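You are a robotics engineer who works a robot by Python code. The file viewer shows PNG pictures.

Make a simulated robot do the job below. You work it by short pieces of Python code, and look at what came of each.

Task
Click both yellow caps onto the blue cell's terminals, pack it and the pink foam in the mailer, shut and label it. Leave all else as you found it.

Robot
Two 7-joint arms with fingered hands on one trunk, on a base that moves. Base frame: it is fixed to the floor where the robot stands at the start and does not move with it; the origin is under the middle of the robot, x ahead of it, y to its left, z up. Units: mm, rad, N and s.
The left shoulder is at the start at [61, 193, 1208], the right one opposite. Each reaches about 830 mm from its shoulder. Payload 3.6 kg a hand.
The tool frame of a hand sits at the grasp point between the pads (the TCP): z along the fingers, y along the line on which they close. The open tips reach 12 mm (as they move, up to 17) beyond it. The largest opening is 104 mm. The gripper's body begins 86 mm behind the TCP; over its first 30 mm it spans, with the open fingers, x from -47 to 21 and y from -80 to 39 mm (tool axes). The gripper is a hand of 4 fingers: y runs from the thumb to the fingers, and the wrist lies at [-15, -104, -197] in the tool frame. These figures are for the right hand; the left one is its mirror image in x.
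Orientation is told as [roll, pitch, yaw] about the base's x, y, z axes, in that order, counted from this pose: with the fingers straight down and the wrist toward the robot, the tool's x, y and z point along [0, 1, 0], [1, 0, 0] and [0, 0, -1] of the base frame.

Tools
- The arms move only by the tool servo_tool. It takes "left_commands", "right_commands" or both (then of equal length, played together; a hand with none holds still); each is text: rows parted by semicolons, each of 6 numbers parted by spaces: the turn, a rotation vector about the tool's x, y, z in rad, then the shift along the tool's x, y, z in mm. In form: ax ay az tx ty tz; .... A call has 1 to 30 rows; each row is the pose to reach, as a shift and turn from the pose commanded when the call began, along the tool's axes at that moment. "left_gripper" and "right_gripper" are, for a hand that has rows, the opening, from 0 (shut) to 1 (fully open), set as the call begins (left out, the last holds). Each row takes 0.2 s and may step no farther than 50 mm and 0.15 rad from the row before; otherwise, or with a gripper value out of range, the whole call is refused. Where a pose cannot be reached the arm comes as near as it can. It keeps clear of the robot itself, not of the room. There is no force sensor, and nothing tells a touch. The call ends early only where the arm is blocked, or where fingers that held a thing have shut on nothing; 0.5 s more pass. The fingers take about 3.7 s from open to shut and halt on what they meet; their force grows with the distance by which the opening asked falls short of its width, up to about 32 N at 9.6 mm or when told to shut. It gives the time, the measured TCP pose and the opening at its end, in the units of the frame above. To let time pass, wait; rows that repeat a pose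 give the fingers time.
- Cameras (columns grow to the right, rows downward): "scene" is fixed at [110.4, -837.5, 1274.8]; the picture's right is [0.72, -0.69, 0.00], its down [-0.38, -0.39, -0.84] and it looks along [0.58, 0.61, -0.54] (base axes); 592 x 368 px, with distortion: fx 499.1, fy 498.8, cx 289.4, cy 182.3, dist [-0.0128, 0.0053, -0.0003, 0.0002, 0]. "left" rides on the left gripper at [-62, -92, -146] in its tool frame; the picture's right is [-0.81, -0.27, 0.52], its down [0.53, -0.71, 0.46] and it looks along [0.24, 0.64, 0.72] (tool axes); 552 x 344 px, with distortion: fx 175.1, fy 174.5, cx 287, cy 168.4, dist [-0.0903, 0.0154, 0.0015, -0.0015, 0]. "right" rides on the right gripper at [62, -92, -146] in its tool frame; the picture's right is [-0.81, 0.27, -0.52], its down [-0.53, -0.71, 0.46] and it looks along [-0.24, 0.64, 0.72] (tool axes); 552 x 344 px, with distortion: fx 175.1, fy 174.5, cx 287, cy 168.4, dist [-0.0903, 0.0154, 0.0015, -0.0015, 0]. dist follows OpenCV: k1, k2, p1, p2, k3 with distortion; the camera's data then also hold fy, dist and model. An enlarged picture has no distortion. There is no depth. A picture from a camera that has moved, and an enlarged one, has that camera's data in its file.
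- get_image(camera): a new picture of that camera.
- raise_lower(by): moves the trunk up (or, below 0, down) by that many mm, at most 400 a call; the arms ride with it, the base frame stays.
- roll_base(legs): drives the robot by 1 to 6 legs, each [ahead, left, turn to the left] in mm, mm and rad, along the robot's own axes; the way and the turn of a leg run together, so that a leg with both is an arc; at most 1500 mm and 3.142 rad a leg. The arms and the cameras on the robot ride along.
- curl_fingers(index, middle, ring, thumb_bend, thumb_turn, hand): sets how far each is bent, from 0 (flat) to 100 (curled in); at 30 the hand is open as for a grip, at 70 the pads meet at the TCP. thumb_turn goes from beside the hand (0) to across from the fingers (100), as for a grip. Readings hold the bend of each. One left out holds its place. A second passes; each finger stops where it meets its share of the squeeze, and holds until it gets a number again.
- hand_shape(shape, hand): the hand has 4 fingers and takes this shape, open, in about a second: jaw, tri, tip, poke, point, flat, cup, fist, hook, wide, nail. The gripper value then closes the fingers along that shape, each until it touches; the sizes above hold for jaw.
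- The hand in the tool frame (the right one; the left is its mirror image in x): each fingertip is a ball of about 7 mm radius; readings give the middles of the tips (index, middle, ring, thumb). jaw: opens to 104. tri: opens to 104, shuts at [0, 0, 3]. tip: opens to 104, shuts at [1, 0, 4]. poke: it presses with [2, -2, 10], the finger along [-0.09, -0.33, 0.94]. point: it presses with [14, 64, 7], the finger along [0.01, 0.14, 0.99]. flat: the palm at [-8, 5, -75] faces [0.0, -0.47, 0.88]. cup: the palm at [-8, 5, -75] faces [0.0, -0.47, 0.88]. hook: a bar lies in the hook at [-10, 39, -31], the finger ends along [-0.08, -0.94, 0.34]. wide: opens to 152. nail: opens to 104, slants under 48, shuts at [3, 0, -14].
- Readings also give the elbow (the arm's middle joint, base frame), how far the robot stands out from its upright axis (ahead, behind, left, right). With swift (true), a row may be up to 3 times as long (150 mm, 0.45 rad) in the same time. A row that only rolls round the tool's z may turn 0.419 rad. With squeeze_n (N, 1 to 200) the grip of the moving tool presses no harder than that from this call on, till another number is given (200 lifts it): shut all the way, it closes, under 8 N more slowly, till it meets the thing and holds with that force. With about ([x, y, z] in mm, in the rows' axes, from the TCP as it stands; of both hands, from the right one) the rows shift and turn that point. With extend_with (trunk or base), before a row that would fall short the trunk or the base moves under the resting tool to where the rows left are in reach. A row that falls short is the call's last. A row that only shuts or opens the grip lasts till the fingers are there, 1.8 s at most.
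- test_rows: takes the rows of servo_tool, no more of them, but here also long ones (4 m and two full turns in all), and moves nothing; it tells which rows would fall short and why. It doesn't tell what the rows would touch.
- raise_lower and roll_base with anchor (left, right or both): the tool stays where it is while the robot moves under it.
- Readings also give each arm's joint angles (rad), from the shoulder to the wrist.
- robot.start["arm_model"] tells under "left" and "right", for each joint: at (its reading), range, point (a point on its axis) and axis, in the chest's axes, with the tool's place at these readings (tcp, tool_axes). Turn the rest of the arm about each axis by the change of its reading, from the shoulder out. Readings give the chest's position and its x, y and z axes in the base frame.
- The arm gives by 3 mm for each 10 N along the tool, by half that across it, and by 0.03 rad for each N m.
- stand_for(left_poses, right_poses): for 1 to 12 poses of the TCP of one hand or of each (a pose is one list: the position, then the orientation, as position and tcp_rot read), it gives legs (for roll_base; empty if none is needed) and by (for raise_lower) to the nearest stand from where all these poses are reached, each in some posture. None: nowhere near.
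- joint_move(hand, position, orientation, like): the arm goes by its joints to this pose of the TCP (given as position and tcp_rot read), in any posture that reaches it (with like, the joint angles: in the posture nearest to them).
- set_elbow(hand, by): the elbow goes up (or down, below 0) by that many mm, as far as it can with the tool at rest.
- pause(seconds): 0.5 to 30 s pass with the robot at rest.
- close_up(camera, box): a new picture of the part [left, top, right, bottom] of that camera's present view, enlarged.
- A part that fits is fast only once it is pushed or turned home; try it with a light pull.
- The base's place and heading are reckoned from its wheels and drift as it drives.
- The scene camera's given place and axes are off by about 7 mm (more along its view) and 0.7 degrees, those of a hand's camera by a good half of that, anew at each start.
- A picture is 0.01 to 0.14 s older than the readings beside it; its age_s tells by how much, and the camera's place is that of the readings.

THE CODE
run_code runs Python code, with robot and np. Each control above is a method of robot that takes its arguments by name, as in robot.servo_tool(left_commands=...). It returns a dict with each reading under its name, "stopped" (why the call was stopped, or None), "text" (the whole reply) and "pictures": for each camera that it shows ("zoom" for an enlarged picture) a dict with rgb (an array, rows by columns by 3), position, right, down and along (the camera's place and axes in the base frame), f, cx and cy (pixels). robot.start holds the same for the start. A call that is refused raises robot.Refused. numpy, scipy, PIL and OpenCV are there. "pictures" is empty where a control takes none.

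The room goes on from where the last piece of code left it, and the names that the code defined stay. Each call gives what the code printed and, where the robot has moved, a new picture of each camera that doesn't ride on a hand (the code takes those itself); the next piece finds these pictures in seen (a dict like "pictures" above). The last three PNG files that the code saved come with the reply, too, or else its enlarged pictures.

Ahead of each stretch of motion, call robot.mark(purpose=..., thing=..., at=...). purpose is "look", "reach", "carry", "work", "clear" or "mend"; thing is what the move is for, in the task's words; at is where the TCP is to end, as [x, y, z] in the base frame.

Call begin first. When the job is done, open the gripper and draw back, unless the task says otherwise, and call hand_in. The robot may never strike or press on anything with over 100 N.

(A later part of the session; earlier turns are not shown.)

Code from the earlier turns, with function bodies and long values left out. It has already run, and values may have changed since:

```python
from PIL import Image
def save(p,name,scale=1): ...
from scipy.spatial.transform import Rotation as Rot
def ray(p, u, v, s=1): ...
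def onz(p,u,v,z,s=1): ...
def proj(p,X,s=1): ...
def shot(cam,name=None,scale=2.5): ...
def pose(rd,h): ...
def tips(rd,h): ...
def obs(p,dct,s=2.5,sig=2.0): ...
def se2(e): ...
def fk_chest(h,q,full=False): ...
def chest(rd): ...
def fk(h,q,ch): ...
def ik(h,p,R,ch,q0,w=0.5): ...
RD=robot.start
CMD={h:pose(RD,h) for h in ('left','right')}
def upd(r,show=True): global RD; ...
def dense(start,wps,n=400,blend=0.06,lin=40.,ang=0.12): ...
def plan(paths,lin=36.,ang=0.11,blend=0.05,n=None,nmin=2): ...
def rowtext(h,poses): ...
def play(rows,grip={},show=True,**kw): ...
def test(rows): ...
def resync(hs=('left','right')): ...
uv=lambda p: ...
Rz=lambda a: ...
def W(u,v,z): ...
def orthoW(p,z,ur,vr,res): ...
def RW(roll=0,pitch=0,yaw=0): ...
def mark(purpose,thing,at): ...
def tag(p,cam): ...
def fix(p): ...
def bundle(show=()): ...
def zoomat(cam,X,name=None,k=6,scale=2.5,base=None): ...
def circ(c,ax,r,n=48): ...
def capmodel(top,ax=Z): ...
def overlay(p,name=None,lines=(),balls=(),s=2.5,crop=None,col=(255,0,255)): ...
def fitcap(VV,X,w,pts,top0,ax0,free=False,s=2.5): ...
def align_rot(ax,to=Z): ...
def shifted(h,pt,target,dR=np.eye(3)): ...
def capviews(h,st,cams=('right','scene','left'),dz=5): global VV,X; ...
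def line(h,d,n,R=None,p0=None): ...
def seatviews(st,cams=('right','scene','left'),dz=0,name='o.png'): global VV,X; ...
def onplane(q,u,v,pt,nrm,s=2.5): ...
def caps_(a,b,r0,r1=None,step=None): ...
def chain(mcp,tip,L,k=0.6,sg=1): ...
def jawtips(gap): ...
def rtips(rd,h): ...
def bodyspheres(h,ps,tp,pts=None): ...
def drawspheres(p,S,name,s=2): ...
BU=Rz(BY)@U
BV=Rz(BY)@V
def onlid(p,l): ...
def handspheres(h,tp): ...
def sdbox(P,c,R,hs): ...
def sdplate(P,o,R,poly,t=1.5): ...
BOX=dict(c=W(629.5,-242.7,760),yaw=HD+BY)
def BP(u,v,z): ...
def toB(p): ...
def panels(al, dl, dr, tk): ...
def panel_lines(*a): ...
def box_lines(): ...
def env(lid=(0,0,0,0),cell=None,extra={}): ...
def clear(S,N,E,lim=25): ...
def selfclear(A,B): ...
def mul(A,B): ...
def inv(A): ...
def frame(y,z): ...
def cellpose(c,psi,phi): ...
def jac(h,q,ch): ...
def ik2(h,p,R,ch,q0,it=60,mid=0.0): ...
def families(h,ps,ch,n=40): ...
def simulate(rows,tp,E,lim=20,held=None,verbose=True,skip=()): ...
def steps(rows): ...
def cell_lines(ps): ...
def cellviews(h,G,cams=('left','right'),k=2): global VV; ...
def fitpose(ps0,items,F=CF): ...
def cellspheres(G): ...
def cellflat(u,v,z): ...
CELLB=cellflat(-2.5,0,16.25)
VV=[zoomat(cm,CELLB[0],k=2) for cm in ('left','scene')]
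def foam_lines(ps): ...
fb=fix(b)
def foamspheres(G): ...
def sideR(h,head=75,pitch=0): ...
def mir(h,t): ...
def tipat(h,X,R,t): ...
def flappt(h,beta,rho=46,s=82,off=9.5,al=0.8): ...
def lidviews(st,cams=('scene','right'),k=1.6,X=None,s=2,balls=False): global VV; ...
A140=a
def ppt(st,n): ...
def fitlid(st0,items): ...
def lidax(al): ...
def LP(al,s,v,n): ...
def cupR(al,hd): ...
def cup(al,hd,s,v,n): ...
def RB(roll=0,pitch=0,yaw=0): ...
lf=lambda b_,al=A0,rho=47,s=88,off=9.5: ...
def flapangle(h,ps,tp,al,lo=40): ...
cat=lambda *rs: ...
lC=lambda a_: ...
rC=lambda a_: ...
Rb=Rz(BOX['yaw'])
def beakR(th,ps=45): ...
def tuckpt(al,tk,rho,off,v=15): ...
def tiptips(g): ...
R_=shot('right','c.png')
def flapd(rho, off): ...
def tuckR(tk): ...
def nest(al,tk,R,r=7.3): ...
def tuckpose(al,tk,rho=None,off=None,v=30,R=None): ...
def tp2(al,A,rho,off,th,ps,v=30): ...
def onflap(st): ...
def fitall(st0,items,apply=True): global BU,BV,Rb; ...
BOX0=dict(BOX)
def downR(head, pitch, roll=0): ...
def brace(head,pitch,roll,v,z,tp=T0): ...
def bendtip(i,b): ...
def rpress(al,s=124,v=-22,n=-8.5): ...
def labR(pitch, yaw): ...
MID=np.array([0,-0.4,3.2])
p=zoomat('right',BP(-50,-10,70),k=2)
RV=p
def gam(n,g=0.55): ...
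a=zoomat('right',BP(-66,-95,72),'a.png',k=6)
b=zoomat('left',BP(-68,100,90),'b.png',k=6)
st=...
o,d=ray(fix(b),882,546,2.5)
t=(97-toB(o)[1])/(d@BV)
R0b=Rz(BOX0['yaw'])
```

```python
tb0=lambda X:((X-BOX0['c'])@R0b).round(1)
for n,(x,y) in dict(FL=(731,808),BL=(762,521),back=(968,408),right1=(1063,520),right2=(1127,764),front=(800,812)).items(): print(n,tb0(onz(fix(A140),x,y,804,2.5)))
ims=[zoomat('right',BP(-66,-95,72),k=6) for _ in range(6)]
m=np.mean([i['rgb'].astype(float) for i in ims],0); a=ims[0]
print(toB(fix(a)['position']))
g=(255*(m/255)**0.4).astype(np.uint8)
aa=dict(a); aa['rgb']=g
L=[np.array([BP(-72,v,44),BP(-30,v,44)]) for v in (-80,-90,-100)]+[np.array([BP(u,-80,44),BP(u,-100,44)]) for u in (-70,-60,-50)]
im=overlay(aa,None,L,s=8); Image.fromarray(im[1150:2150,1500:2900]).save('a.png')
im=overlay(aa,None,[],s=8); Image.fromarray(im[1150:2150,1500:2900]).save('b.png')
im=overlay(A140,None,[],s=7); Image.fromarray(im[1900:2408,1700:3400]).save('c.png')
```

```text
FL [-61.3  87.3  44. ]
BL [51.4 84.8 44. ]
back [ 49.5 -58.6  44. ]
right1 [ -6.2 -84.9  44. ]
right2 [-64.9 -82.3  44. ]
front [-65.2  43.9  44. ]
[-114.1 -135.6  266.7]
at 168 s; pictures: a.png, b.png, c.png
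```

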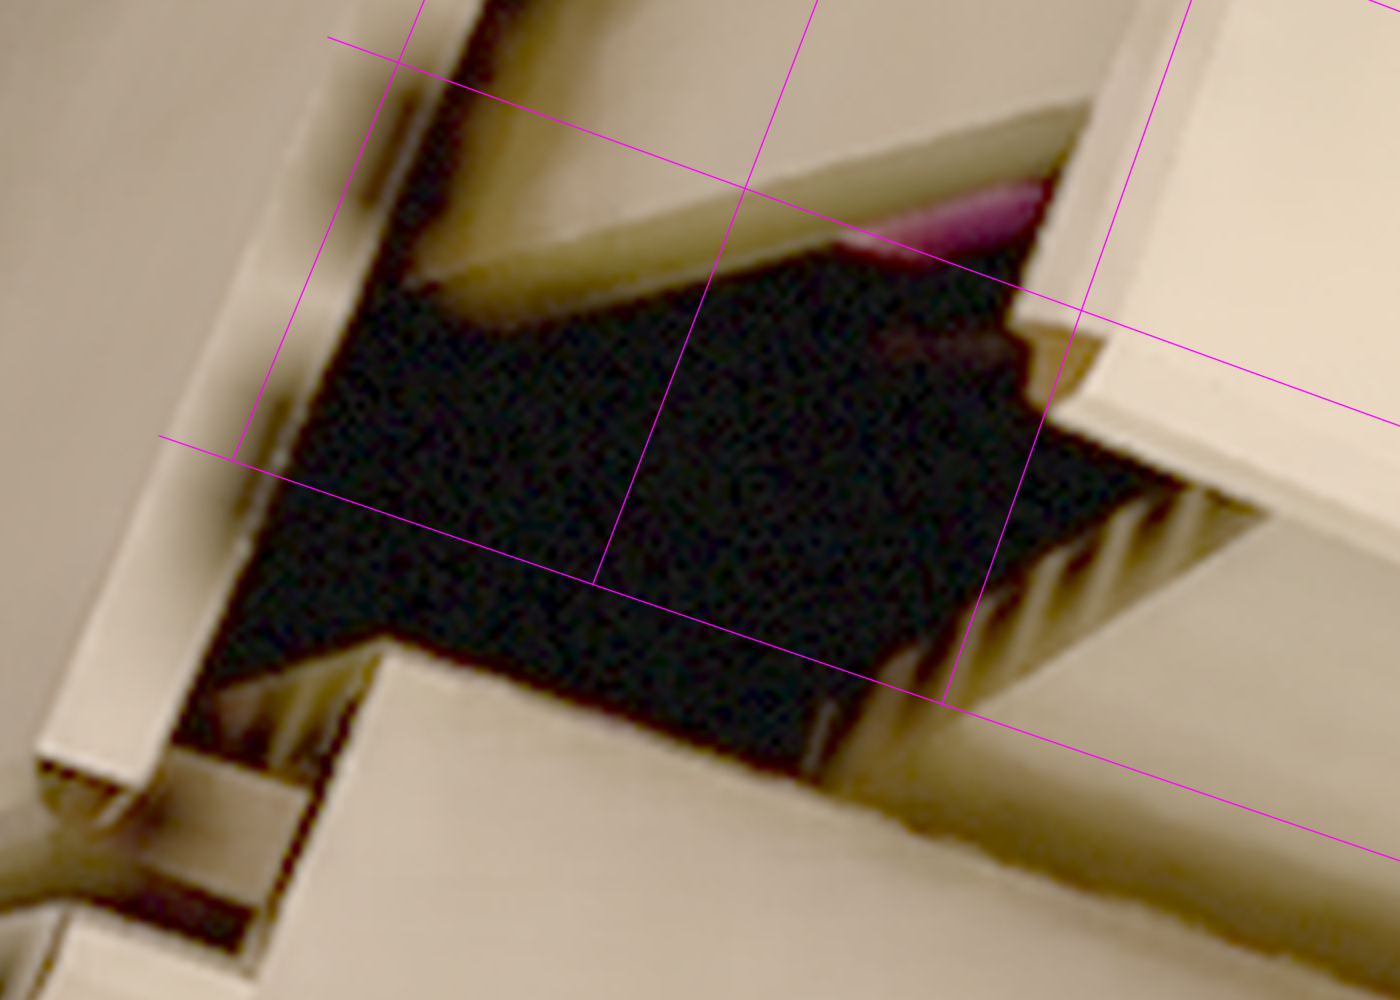

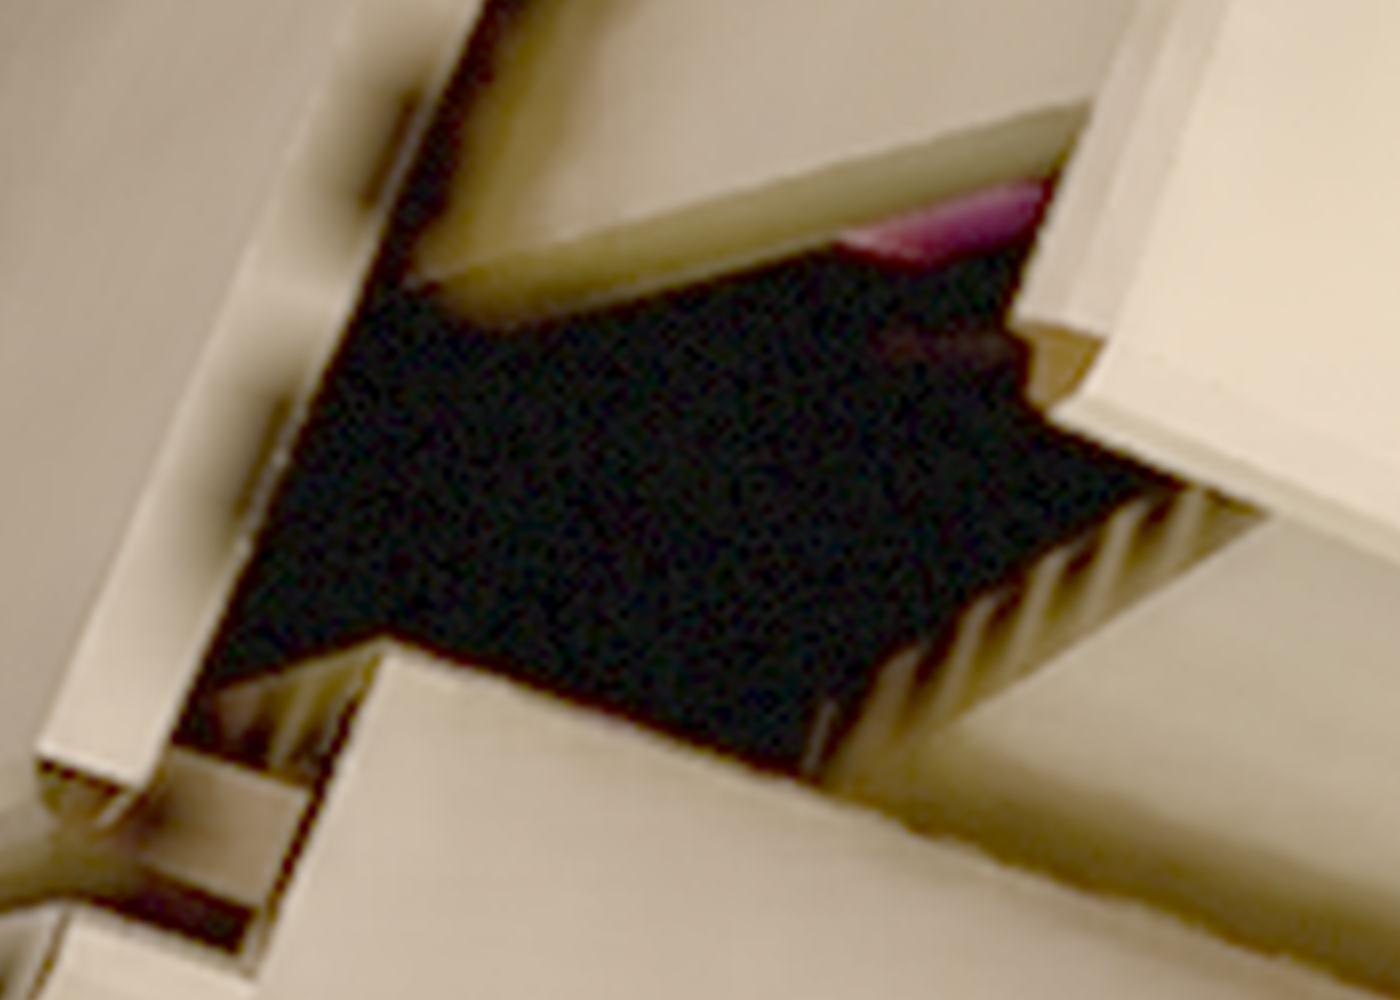

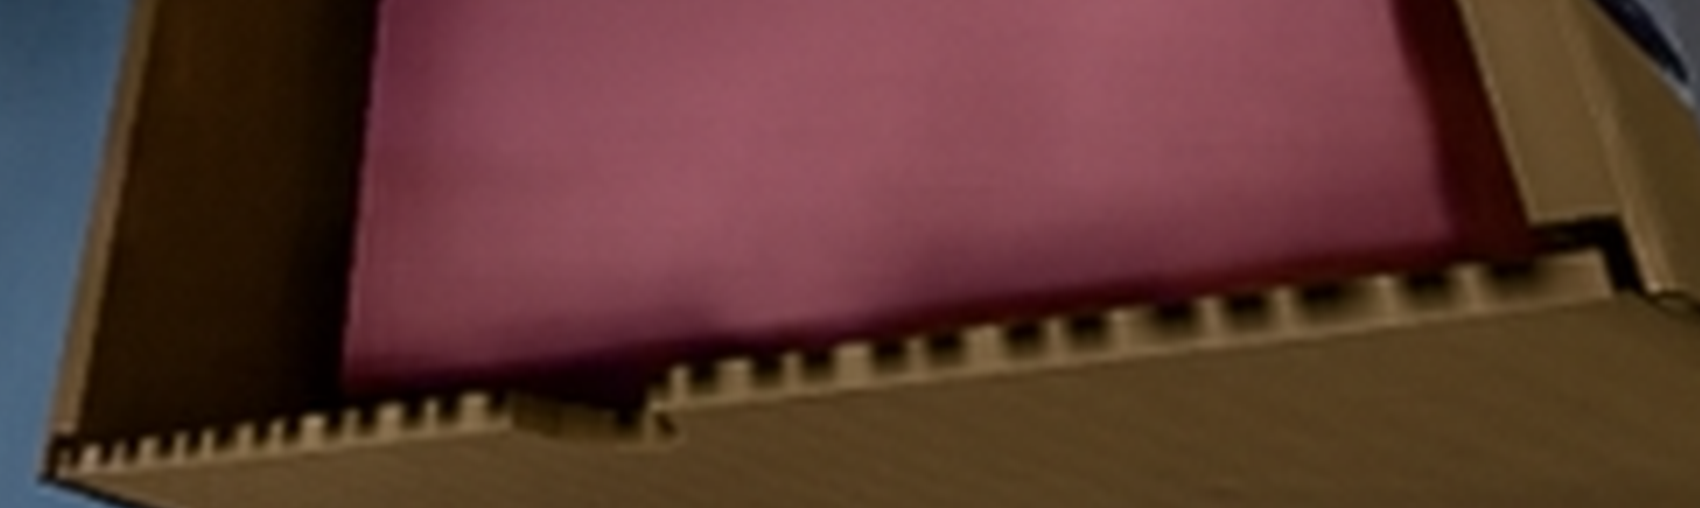

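```python
q=fix(A140)
for n,(x,y,z) in dict(wallR=(1400,272,832),wallM=(800,355,832),wallL=(300,416,832),foamR=(1400,243,804),foamM=(800,322,804),foamL=(400,360,804),foamFR=(1452,238,804),wallRin=(1530,226,832)).items(): print(n,tb0(onz(q,x+1700,y+1900,z,7)))
for n in ('L_','R_','S_'): print(n,tb0(fix(globals()[n])['position']))
im=overlay(R_,None,[],s=8); Image.fromarray((255*(im[1600:2400,1750:2550]/255.)**0.6).astype(np.uint8)).save('a.png')
print(RD['left_position'],toB(fix(shot('left'))['position']))
```

```text
wallR [-74.4 -93.5  72. ]
wallM [-74.6 -30.2  72. ]
wallL [-74.1  54.9  72. ]
foamR [-64.6 -76.9  44. ]
foamM [-63.9  -2.1  44. ]
foamL [-61.8  74.7  44. ]
foamFR [-64.7 -81.9  44. ]
wallRin [ -73.  -104.6   72. ]
L_ [-247.   228.4  292.9]
R_ [ -78.9 -271.1  160. ]
S_ [-218.  -487.6  518.4]
[566.9, -158.8, 842.2] [-265.1  254.2   51.8]
at 168 s; pictures: a.png
```

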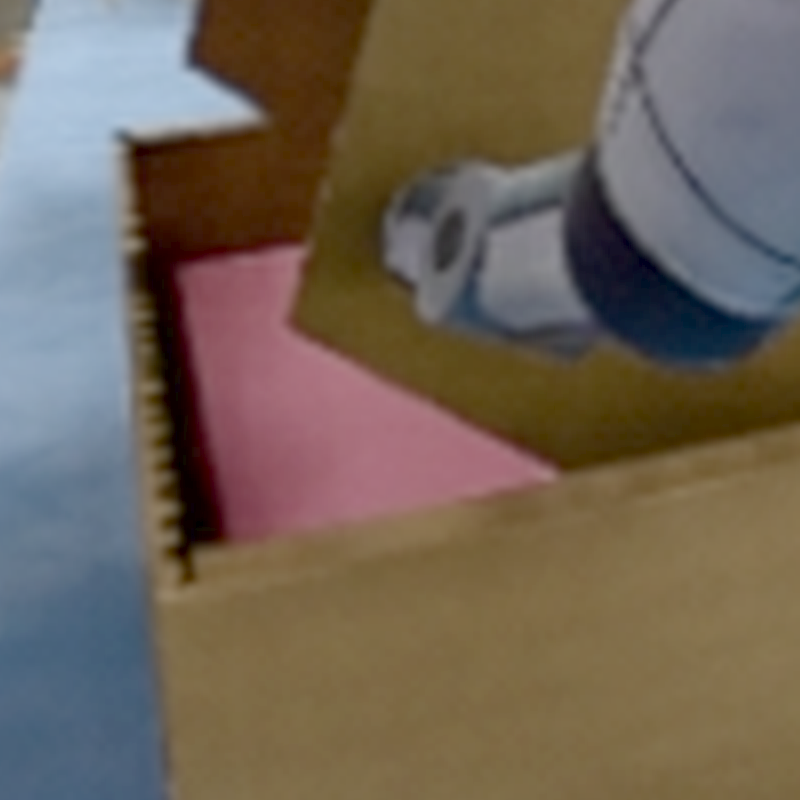

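```python
def crop(p,X,s,w,name,lines=(),g=0.5):
    pp=dict(p); pp['rgb']=(255*(p['rgb']/255.)**g).astype(np.uint8); overlay(pp,name,lines,s=s,crop=(X,w)); return proj(fix(p),X,s)[0].astype(int)-w
o1=crop(VV[2],BP(-66,-97,85),10,450,'a.png'); print(o1,toB(fix(VV[2])['position']))
o2=crop(RV,BP(-66,-97,80),10,450,'b.png'); print(o2)
def onv(p,x,y,v,s):
    o,d=ray(fix(p),x,y,s); t=(v-(o-BOX['c'])@BV)/(d@BV); return toB(o+t*d)
for n,(x,y) in dict(low_out=(415,285),low_in=(500,325),up_out=(1090,103),up_in=(1048,178)).items(): print(n,onv(a,x+1500,y+1150,-97,8))
print('wall in',toB(onz(fix(a),355+1500,285+1150,832,8)),'wall out',toB(onz(fix(a),250+1500,260+1150,832,8)),'side in',toB(onz(fix(a),600+1500,715+1150,832,8)))
```

```text
[1764 2599] [-108.9 -138.7  276. ]
[1736 2387]
low_out [-69.8 -97.   55.9]
low_in [-67.2 -97.   54.8]
up_out [-66.5 -97.   96.6]
up_in [-64.7 -97.   89.1]
wall in [ -74.5 -100.4   72. ] wall out [ -76.9 -100.6   72. ] side in [ -65.5 -106.9   72. ]
at 168 s; pictures: a.png, b.png
```

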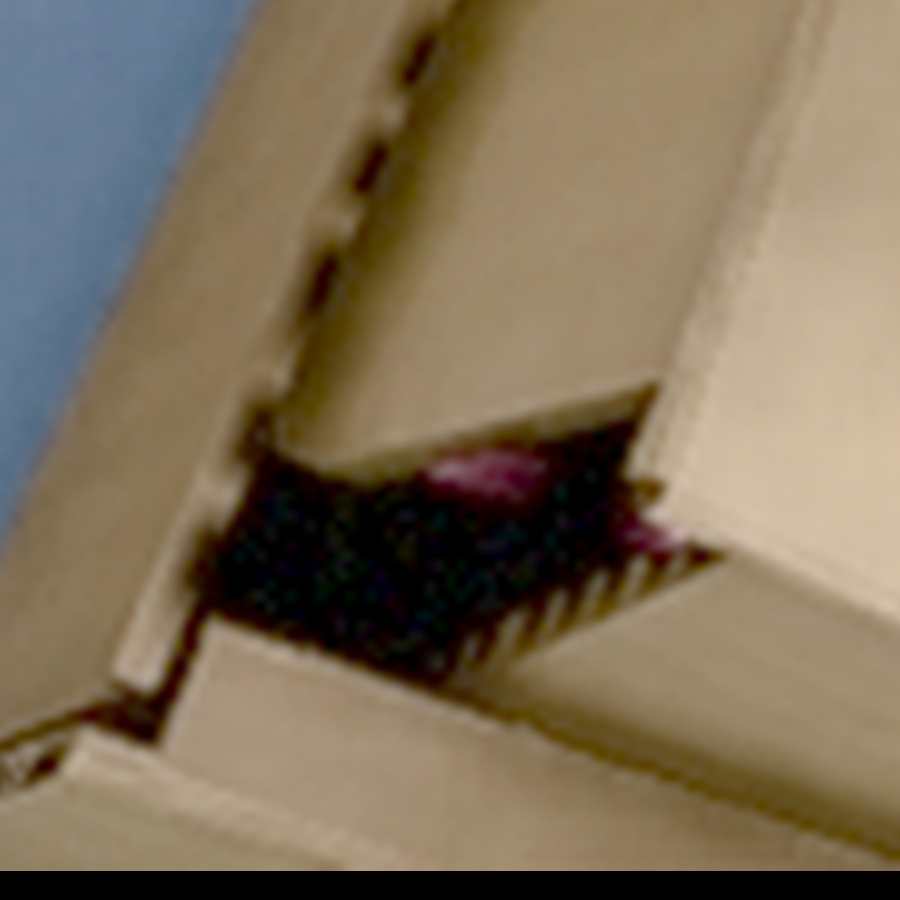

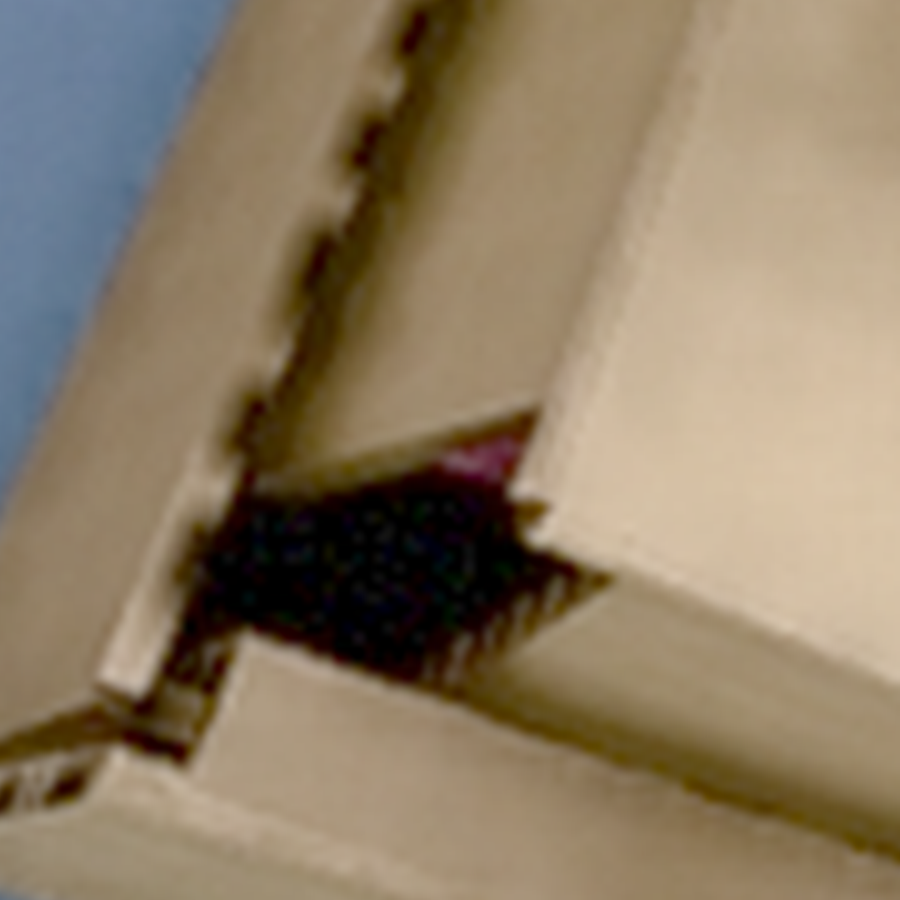

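```python
def pinchR(p,ps=8):
    p,ps=np.radians([p,ps]); z0=np.array([np.cos(p),0,-np.sin(p)]); return frame(Rb@[np.sin(p),0,np.cos(p)],Rb@(np.cos(ps)*z0+np.sin(ps)*np.array([0,1,0])))
def lidpinch(al,tk=106,v=-35,rho=19.5,s=20):
    f=LP(al,144-s,v,-7.5); t=tuckpt(al,tk,rho,7.5,v=v); d=f-t; p=np.degrees(np.arctan2(d@BU,d[2]))
    return tipat('right',(f+t)/2,pinchR(p),MID),p,np.linalg.norm(d)-15.3
for al,tk in ((76.5,99),(76.5,106),(76.5,112),(48,110)):
    ps,p,g=lidpinch(al,tk); print(al,tk,toB(ps[0]),round(p,1),round(g,1))
PP=lidpinch(76.5)[0]; T32=jawtips(32)
way=[tipat('right',BP(-28,-26,118),downR(66,92),T32[1]),tipat('right',BP(-37,-38,119),downR(28,88),T32[1]),tipat('right',BP(-43,-45,116),downR(12,66),T32[1]),PP]
rowsR=plan({'right':way},lin=30,ang=0.12,blend=0.05); steps(rowsR)
E_=env((76.5,88,90,99))
simulate(rowsR,{'right':T32},E_,10)
print([min(c[0] for c in clear(*bodyspheres('right',ps,T32),E_,80)) for ps in rowsR['right']])
up={'right':rowsR['right']+[lidpinch(a)[0] for a in np.linspace(74,48,8)]}
r=test(up)
```

```text
76.5 99 [-61.9 -35.4 101.8] 54.6 21.8
76.5 106 [-60.9 -35.4 101.2] 51.1 20.5
76.5 112 [-60.  -35.4 100.9] 48.2 19.2
48 110 [-31.  -35.4 161.5] 77.7 19.6
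right max step 3.5 0.118
rows 19 ik 0.0 self (209.6, 'upperarm', 'wrist', 18) {'right': array([ 0.4 ,  0.29, -1.01,  2.09, -1.01, -1.09,  1.25])}
[(-1.2, 'r:tuck/thumbD', 18), (-0.5, 'r:lid/thumbD', 0), (0.7, 'r:lid/indexD', 0), (1.9, 'r:lid/middleD', 18), (3.3, 'r:lid/ringD', 18), (3.7, 'r:front/thumbD', 18)]
[-0.5, 0.4, 1.7, 3.2, 3.7, 2.6, 2.2, 3.7, 6.2, 8.1, 7.7, 6.9, 6.1, 5.3, 4.7, 3.6, 1.4, -0.4, -1.2]
every row is in reach
right fingertips at the last pose, as now bent (base frame): [[498.0, -493.0, 923.0], [489.0, -507.0, 920.0], [483.0, -523.0, 922.0], [447.0, -474.0, 914.0]]
at 168 s; pictures: scene
```

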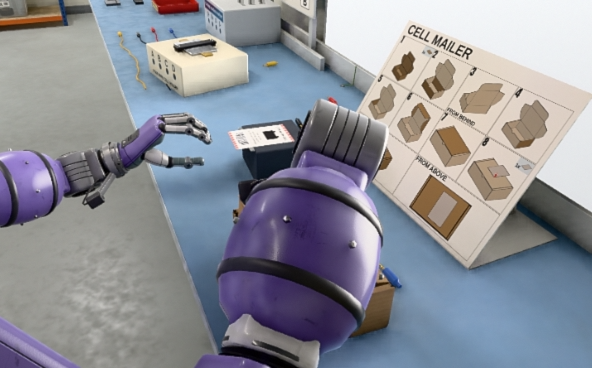

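```python
PP=lidpinch(76.5,104)[0]; PP=(PP[0]-1.0*BU,PP[1]); way[-1]=PP
rowsR=plan({'right':way},lin=30,ang=0.14,blend=0.05); steps(rowsR)
mark('mend','mailer lid (blocked; take hold to lift it)',PP[0])
play(rowsR,grip={'right':33/104})
print([toB(t) for t in tips(RD,'right')])
lidviews((76.5,88,90,99),('scene','left','right'),k=2.5,X=BP(-60,-20,90))
```

```text
right max step 4.1 0.139
clock: 169.0
left_position: [567.2, -159.1, 841.9]
left_tcp_rot: [-0.084, -1.21, -0.456]
left_finger_gap: 26.4
left_shape: wide
left_bend: [58.0, 58.0, 58.0, 61.0, 100.0]
left_fingertips: [[-6.3, 21.8, 4.3], [11.7, 21.7, 3.7], [27.1, 23.2, 0.0], [0.1, -23.3, 4.1]]
left_joint angles: [0.04, 0.115, 0.583, 1.567, 2.51, -0.897, -2.157]
left_elbow: [120.3, -96.9, 916.4]
right_position: [454.2, -487.2, 879.4]
right_tcp_rot: [-0.004, 0.014, 0.811]
right_finger_gap: 30.3
right_shape: jaw
right_bend: [58.0, 57.0, 57.0, 58.0, 100.0]
right_fingertips: [[5.9, 23.0, 4.2], [-10.9, 23.7, 4.6], [-27.3, 24.0, 0.4], [0.3, -24.5, 3.4]]
right_joint angles: [0.946, 0.34, -0.696, 1.943, 0.852, -1.463, -0.286]
right_elbow: [150.7, -679.8, 959.4]
right joints allow a turn about the tool's z of: [2.094, -3.142]
trunk travel left (down, up): [-440.0, 96.0]
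robot x, y, heading: [53.1, -332.2, -0.409]
stands out: [486.0, 260.0, 460.0, 350.0]
chest position: [92.6, -348.8, 1218.0]
chest axes: [[0.836, -0.3608, -0.4134], [0.3962, 0.9182, 0.0001], [0.3795, -0.1639, 0.9106]]
stopped in row 4 (right hand): the held thing left the tool; the commanded pose is now the measured one
STOPPED stopped in row 4 (right hand): the held thing left the tool; the commanded pose is now the measured one
left [ 567.2 -159.1  841.9] [-0.084 -1.21  -0.456] gap 26.4 err [ 0.3 -0.3 -0.3] [0. 0. 0.] q [ 0.04  0.12  0.58  1.57  2.51 -0.9  -2.16]
right [ 454.2 -487.2  879.4] [-0.004  0.014  0.811] gap 30.3 err [ 12.5 -14.4  18. ] [-0.276  0.676  1.155] q [ 0.95  0.34 -0.7   1.94  0.85 -1.46 -0.29]
t 169.0 chest [92.6, -348.8, 1218.0]
[array([-43.2, -19.4, 114.9]), array([-27. , -24. , 114.5]), array([-11.3, -28.7, 118.8]), array([-52.6, -66.3, 116.3])]
at 169 s; pictures: scene, z0.png, z1.png, z2.png
```

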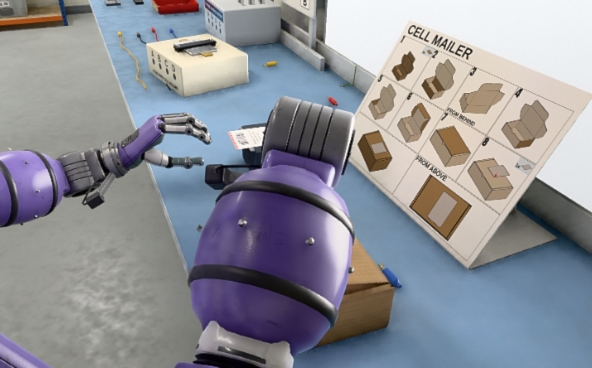

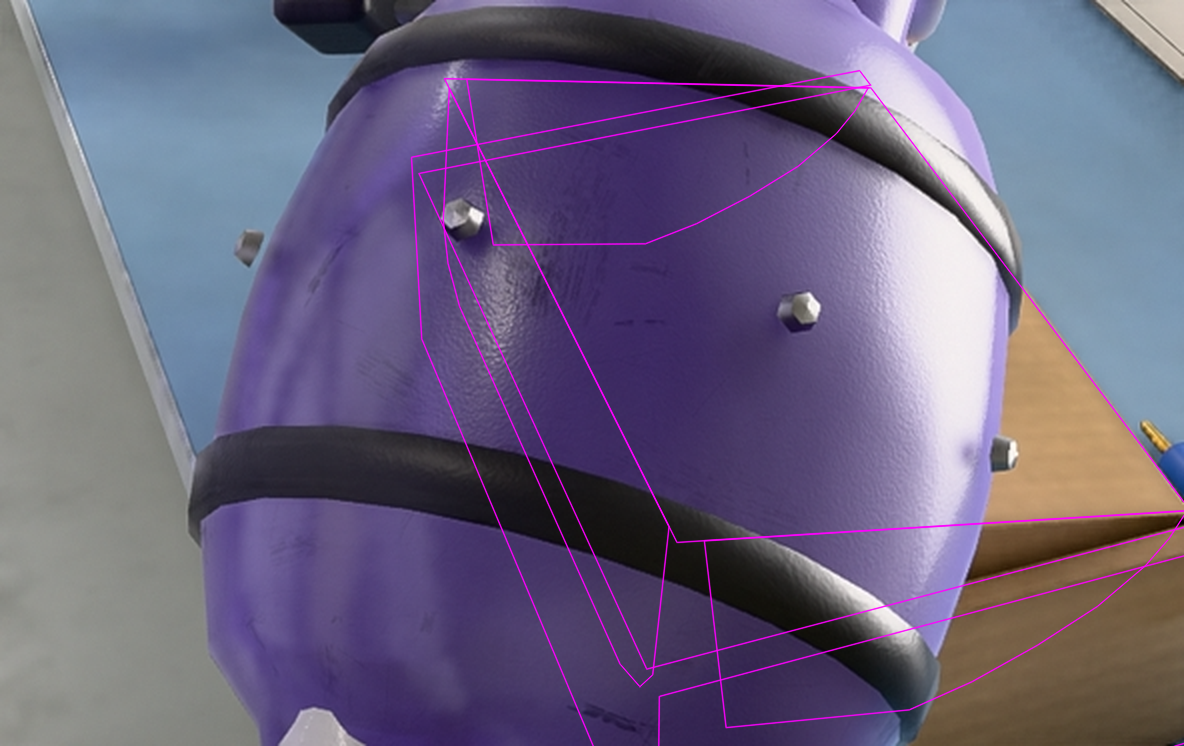

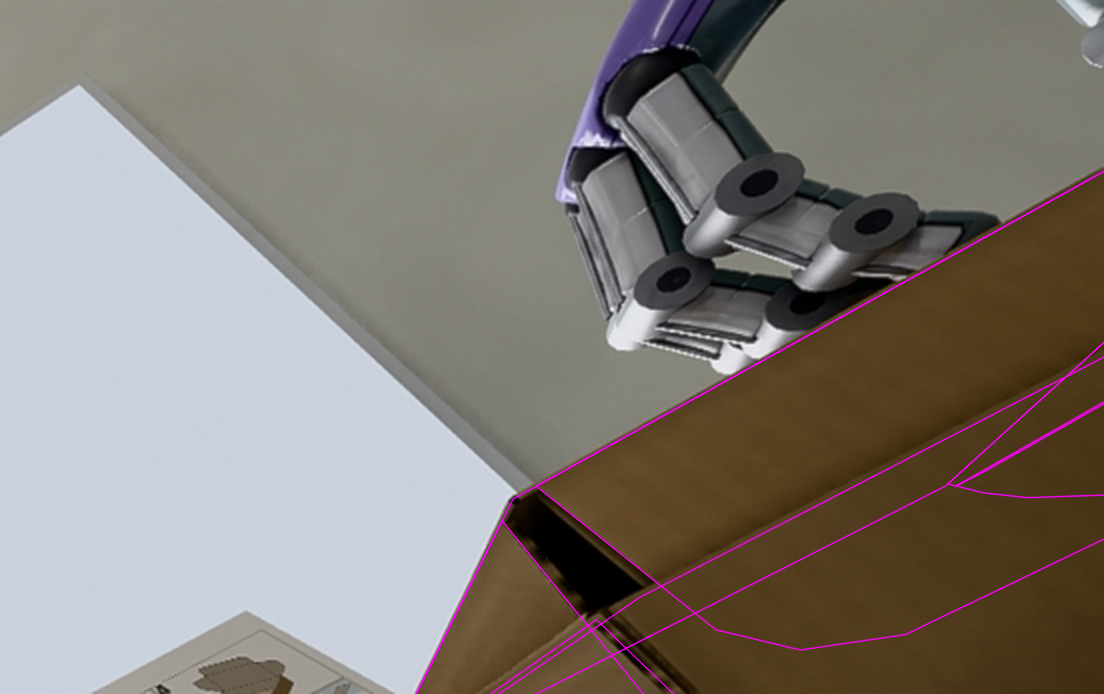

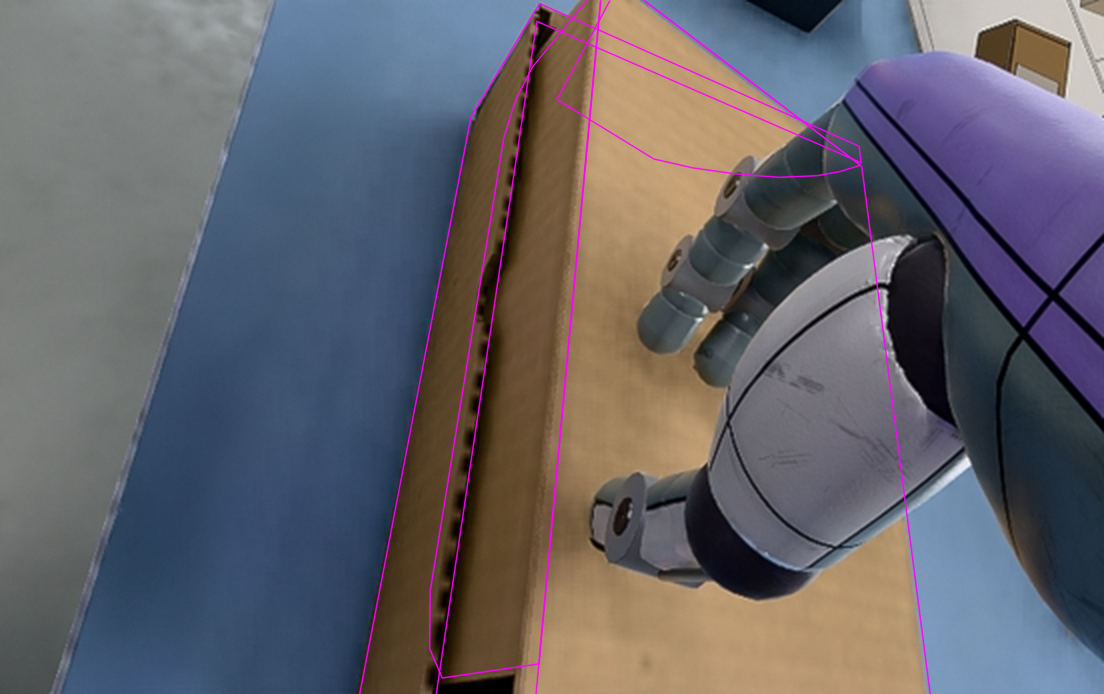

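```python
CMD['right']=pose(RD,'right')
rowsR=plan({'right':way[1:]},lin=30,ang=0.14,blend=0.05); steps(rowsR)
print([min(c[0] for c in clear(*bodyspheres('right',ps,T32),E_,80)) for ps in rowsR['right']])
play(rowsR,grip={'right':34/104})
print([toB(t) for t in tips(RD,'right')])
lidviews((76.5,88,90,99),('scene','left','right'),k=2.5,X=BP(-60,-20,90))
```

```text
right max step 4.0 0.138
[1.9, 1.2, 0.3, -0.1, 2.5, 6.4, 7.9, 7.3, 6.3, 5.3, 4.3, 2.9, 1.5, 0.4]
left [ 567.2 -159.   842. ] [-0.084 -1.21  -0.456] gap 26.4 err [ 0.3 -0.2 -0.2] [0. 0. 0.] q [ 0.04  0.12  0.58  1.57  2.51 -0.9  -2.16]
right [ 440.  -473.1  860.7] [ 0.141 -0.663 -0.443] gap 33.1 err [-1.7 -0.3 -0.7] [ 0.    -0.002  0.001] q [ 0.29  0.22 -0.9   2.1  -1.02 -0.99  1.15]
t 172.2 chest [92.6, -348.6, 1217.8]
[array([-42.4, -30.9, 112.9]), array([-41.2, -46.5, 110.5]), array([-41.4, -63.4, 112.9]), array([-81.3, -35.8,  82.3])]
at 172 s; pictures: scene, z0.png, z1.png, z2.png
```

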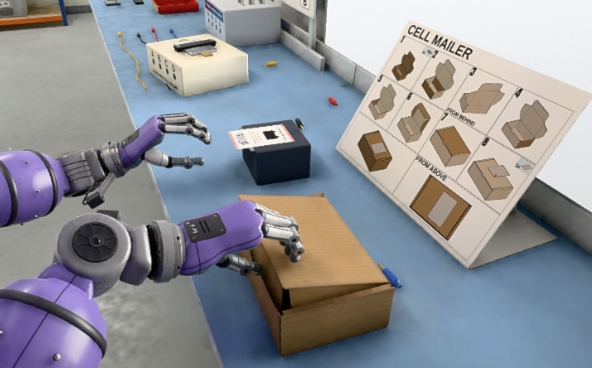

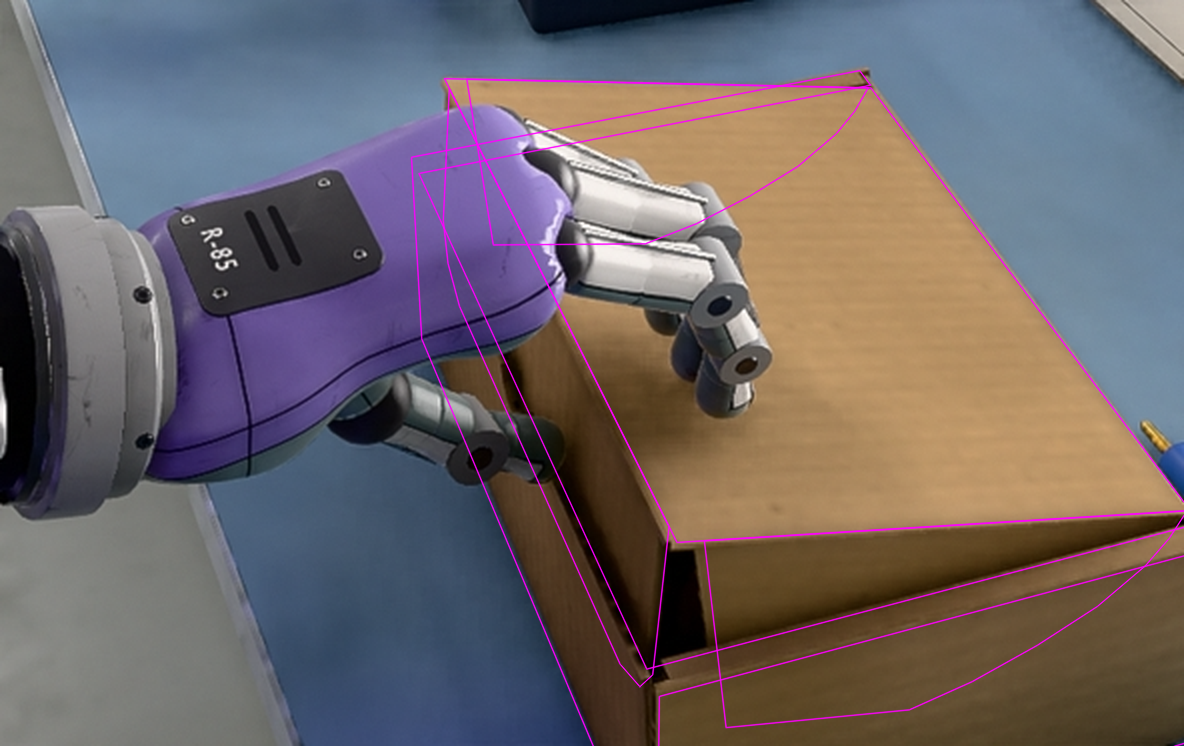

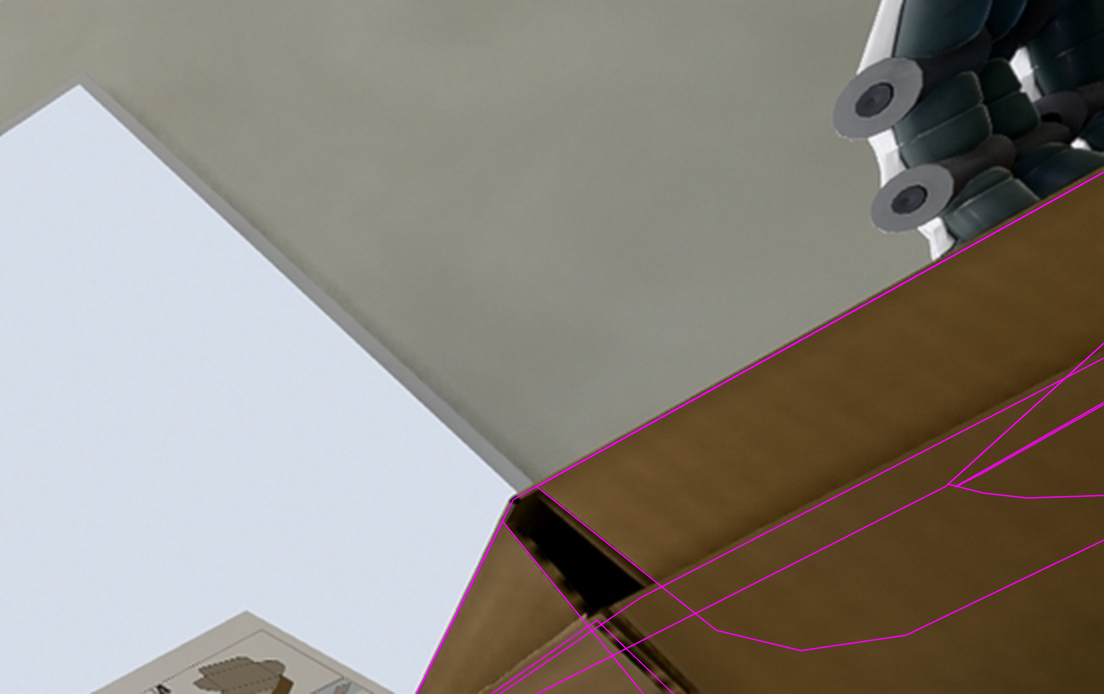

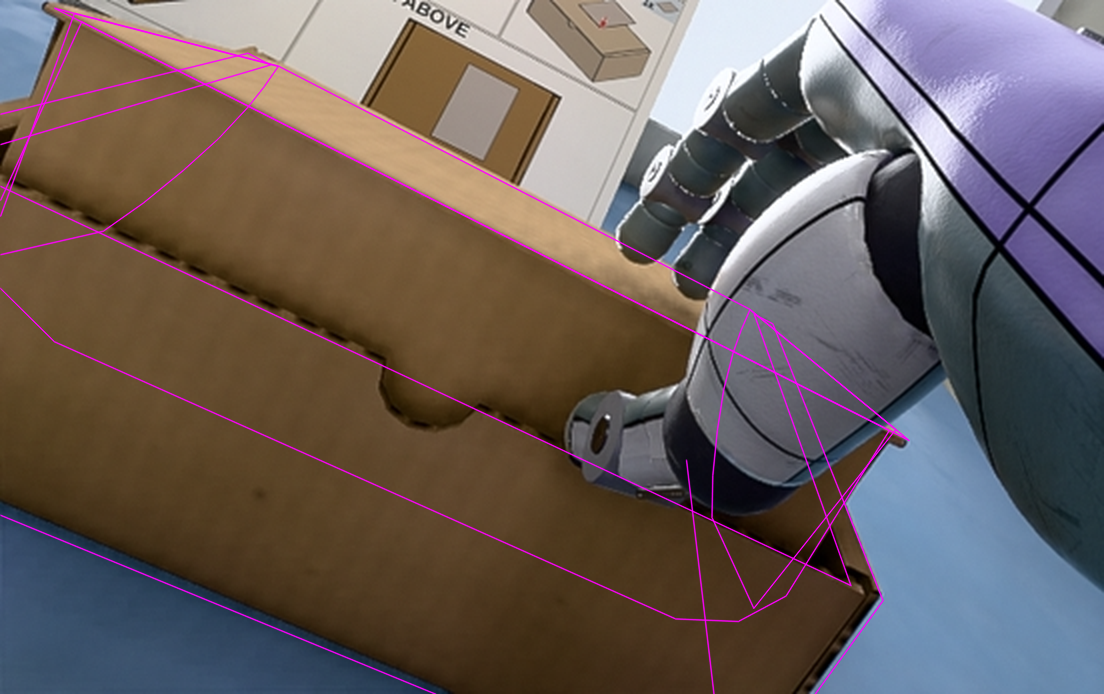

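```python
g=lidpinch(76.5,108)[0]
rows=plan({'right':[(g[0]+0.7*BU,g[1])]},n=4)
play(rows,grip={'right':11/104},squeeze_n=22)
print([toB(t) for t in tips(RD,'right')],RD['right_fingertips'])
lidviews((76.5,88,90,108),('scene','left'),k=4,X=BP(-60,-60,90))
VV[1]=zoomat('left',BP(-68,100,90),k=5); overlay(VV[1],'z1.png',panel_lines(76.5,88,90,108),s=2);
```

```text
left [ 566.7 -159.   842.2] [-0.084 -1.21  -0.456] gap 26.4 err [-0.2 -0.2  0. ] [0. 0. 0.] q [ 0.04  0.12  0.58  1.57  2.51 -0.9  -2.16]
right [ 441.9 -473.6  861.9] [ 0.143 -0.697 -0.444] gap 18.9 err [-1.8  0.2  0.8] [ 0.002 -0.003  0.001] q [ 0.28  0.22 -0.9   2.08 -1.07 -0.96  1.2 ]
t 173.4 chest [90.0, -350.3, 1217.0]
[array([-47.8, -29.2, 109.4]), array([-44.5, -46.1, 109.6]), array([-46.1, -64.1, 107.7]), array([-74.8, -35.7,  87.2])] [[6.3, 15.4, 4.1], [-10.7, 18.1, 3.6], [-28.6, 15.7, 1.5], [-0.1, -19.5, 2.9]]
at 173 s; pictures: scene, z0.png, z1.png
```

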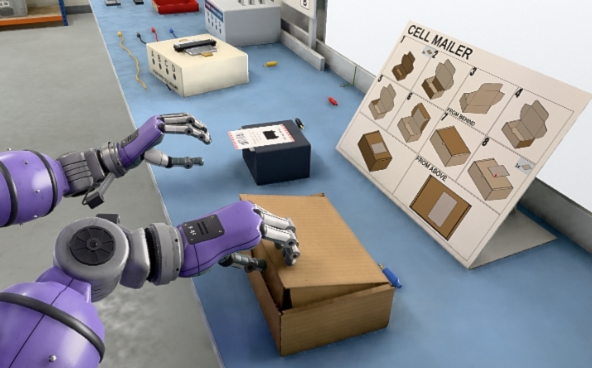

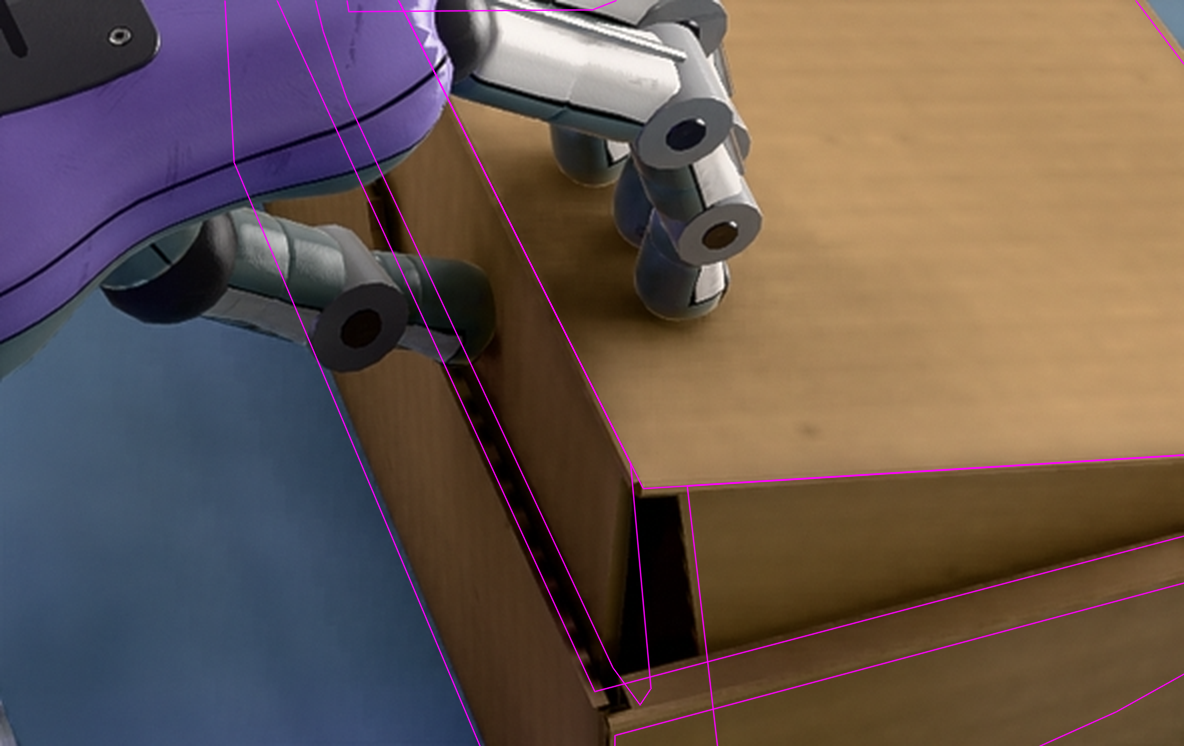

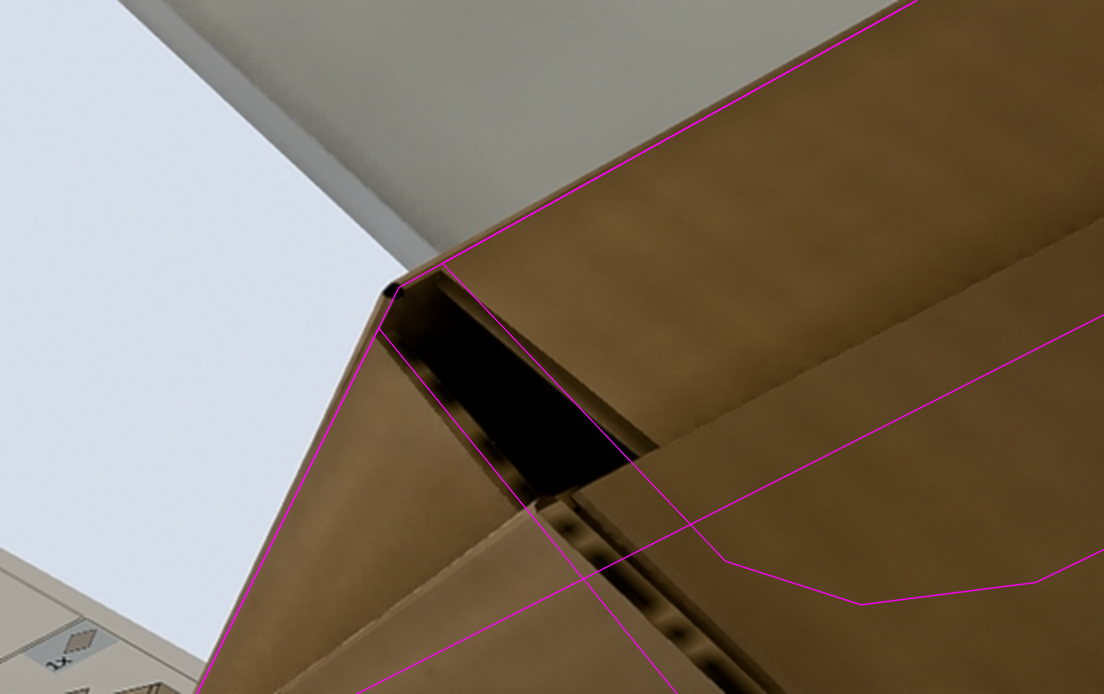

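```python
def abouthinge(ps,da):  # da>0 shuts
    Q=Rot.from_rotvec(-np.radians(da)*BV).as_matrix(); o=BP(73.5,0,73.5); return o+Q@(ps[0]-o),Q@ps[1]
G0=CMD['right']; print(toB(abouthinge(G0,-9)[0]),toB(G0[0]))
rows=plan({'right':[abouthinge(G0,-d) for d in (3,6,9)]},n=4)
mark('mend','mailer lid (lift it again)',rows['right'][-1][0])
play(rows)
print([toB(t) for t in tips(RD,'right')],RD['right_fingertips'])
lidviews((67.5,88,90,103),('scene','left','right'),k=3,X=BP(-60,-40,90))
VV[1]=zoomat('left',BP(-68,100,95),k=5); overlay(VV[1],'z1.png',panel_lines(67.5,88,90,103),s=2);
```

```text
[-54.  -35.4 121.6] [-59.9 -35.4 101.1]
left [ 567.  -159.1  842.1] [-0.084 -1.21  -0.456] gap 26.4 err [ 0.1 -0.3 -0.1] [0. 0. 0.] q [ 0.04  0.12  0.58  1.57  2.51 -0.9  -2.16]
right [ 448.5 -477.8  881.3] [ 0.14  -0.538 -0.443] gap 18.7 err [-0.6 -1.4 -0.3] [0. 0. 0.] q [ 0.35  0.17 -0.85  2.19 -0.77 -1.13  0.93]
t 174.5 chest [90.5, -350.5, 1216.9]
[array([-39. , -30.2, 126.5]), array([-35.8, -47.1, 126.2]), array([-37.6, -65.1, 124.6]), array([-69.2, -36.7, 108.8])] [[6.3, 15.4, 4.1], [-10.7, 18.1, 3.6], [-28.6, 15.7, 1.5], [-0.1, -19.5, 2.9]]
at 175 s; pictures: scene, z0.png, z2.png, z1.png
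```

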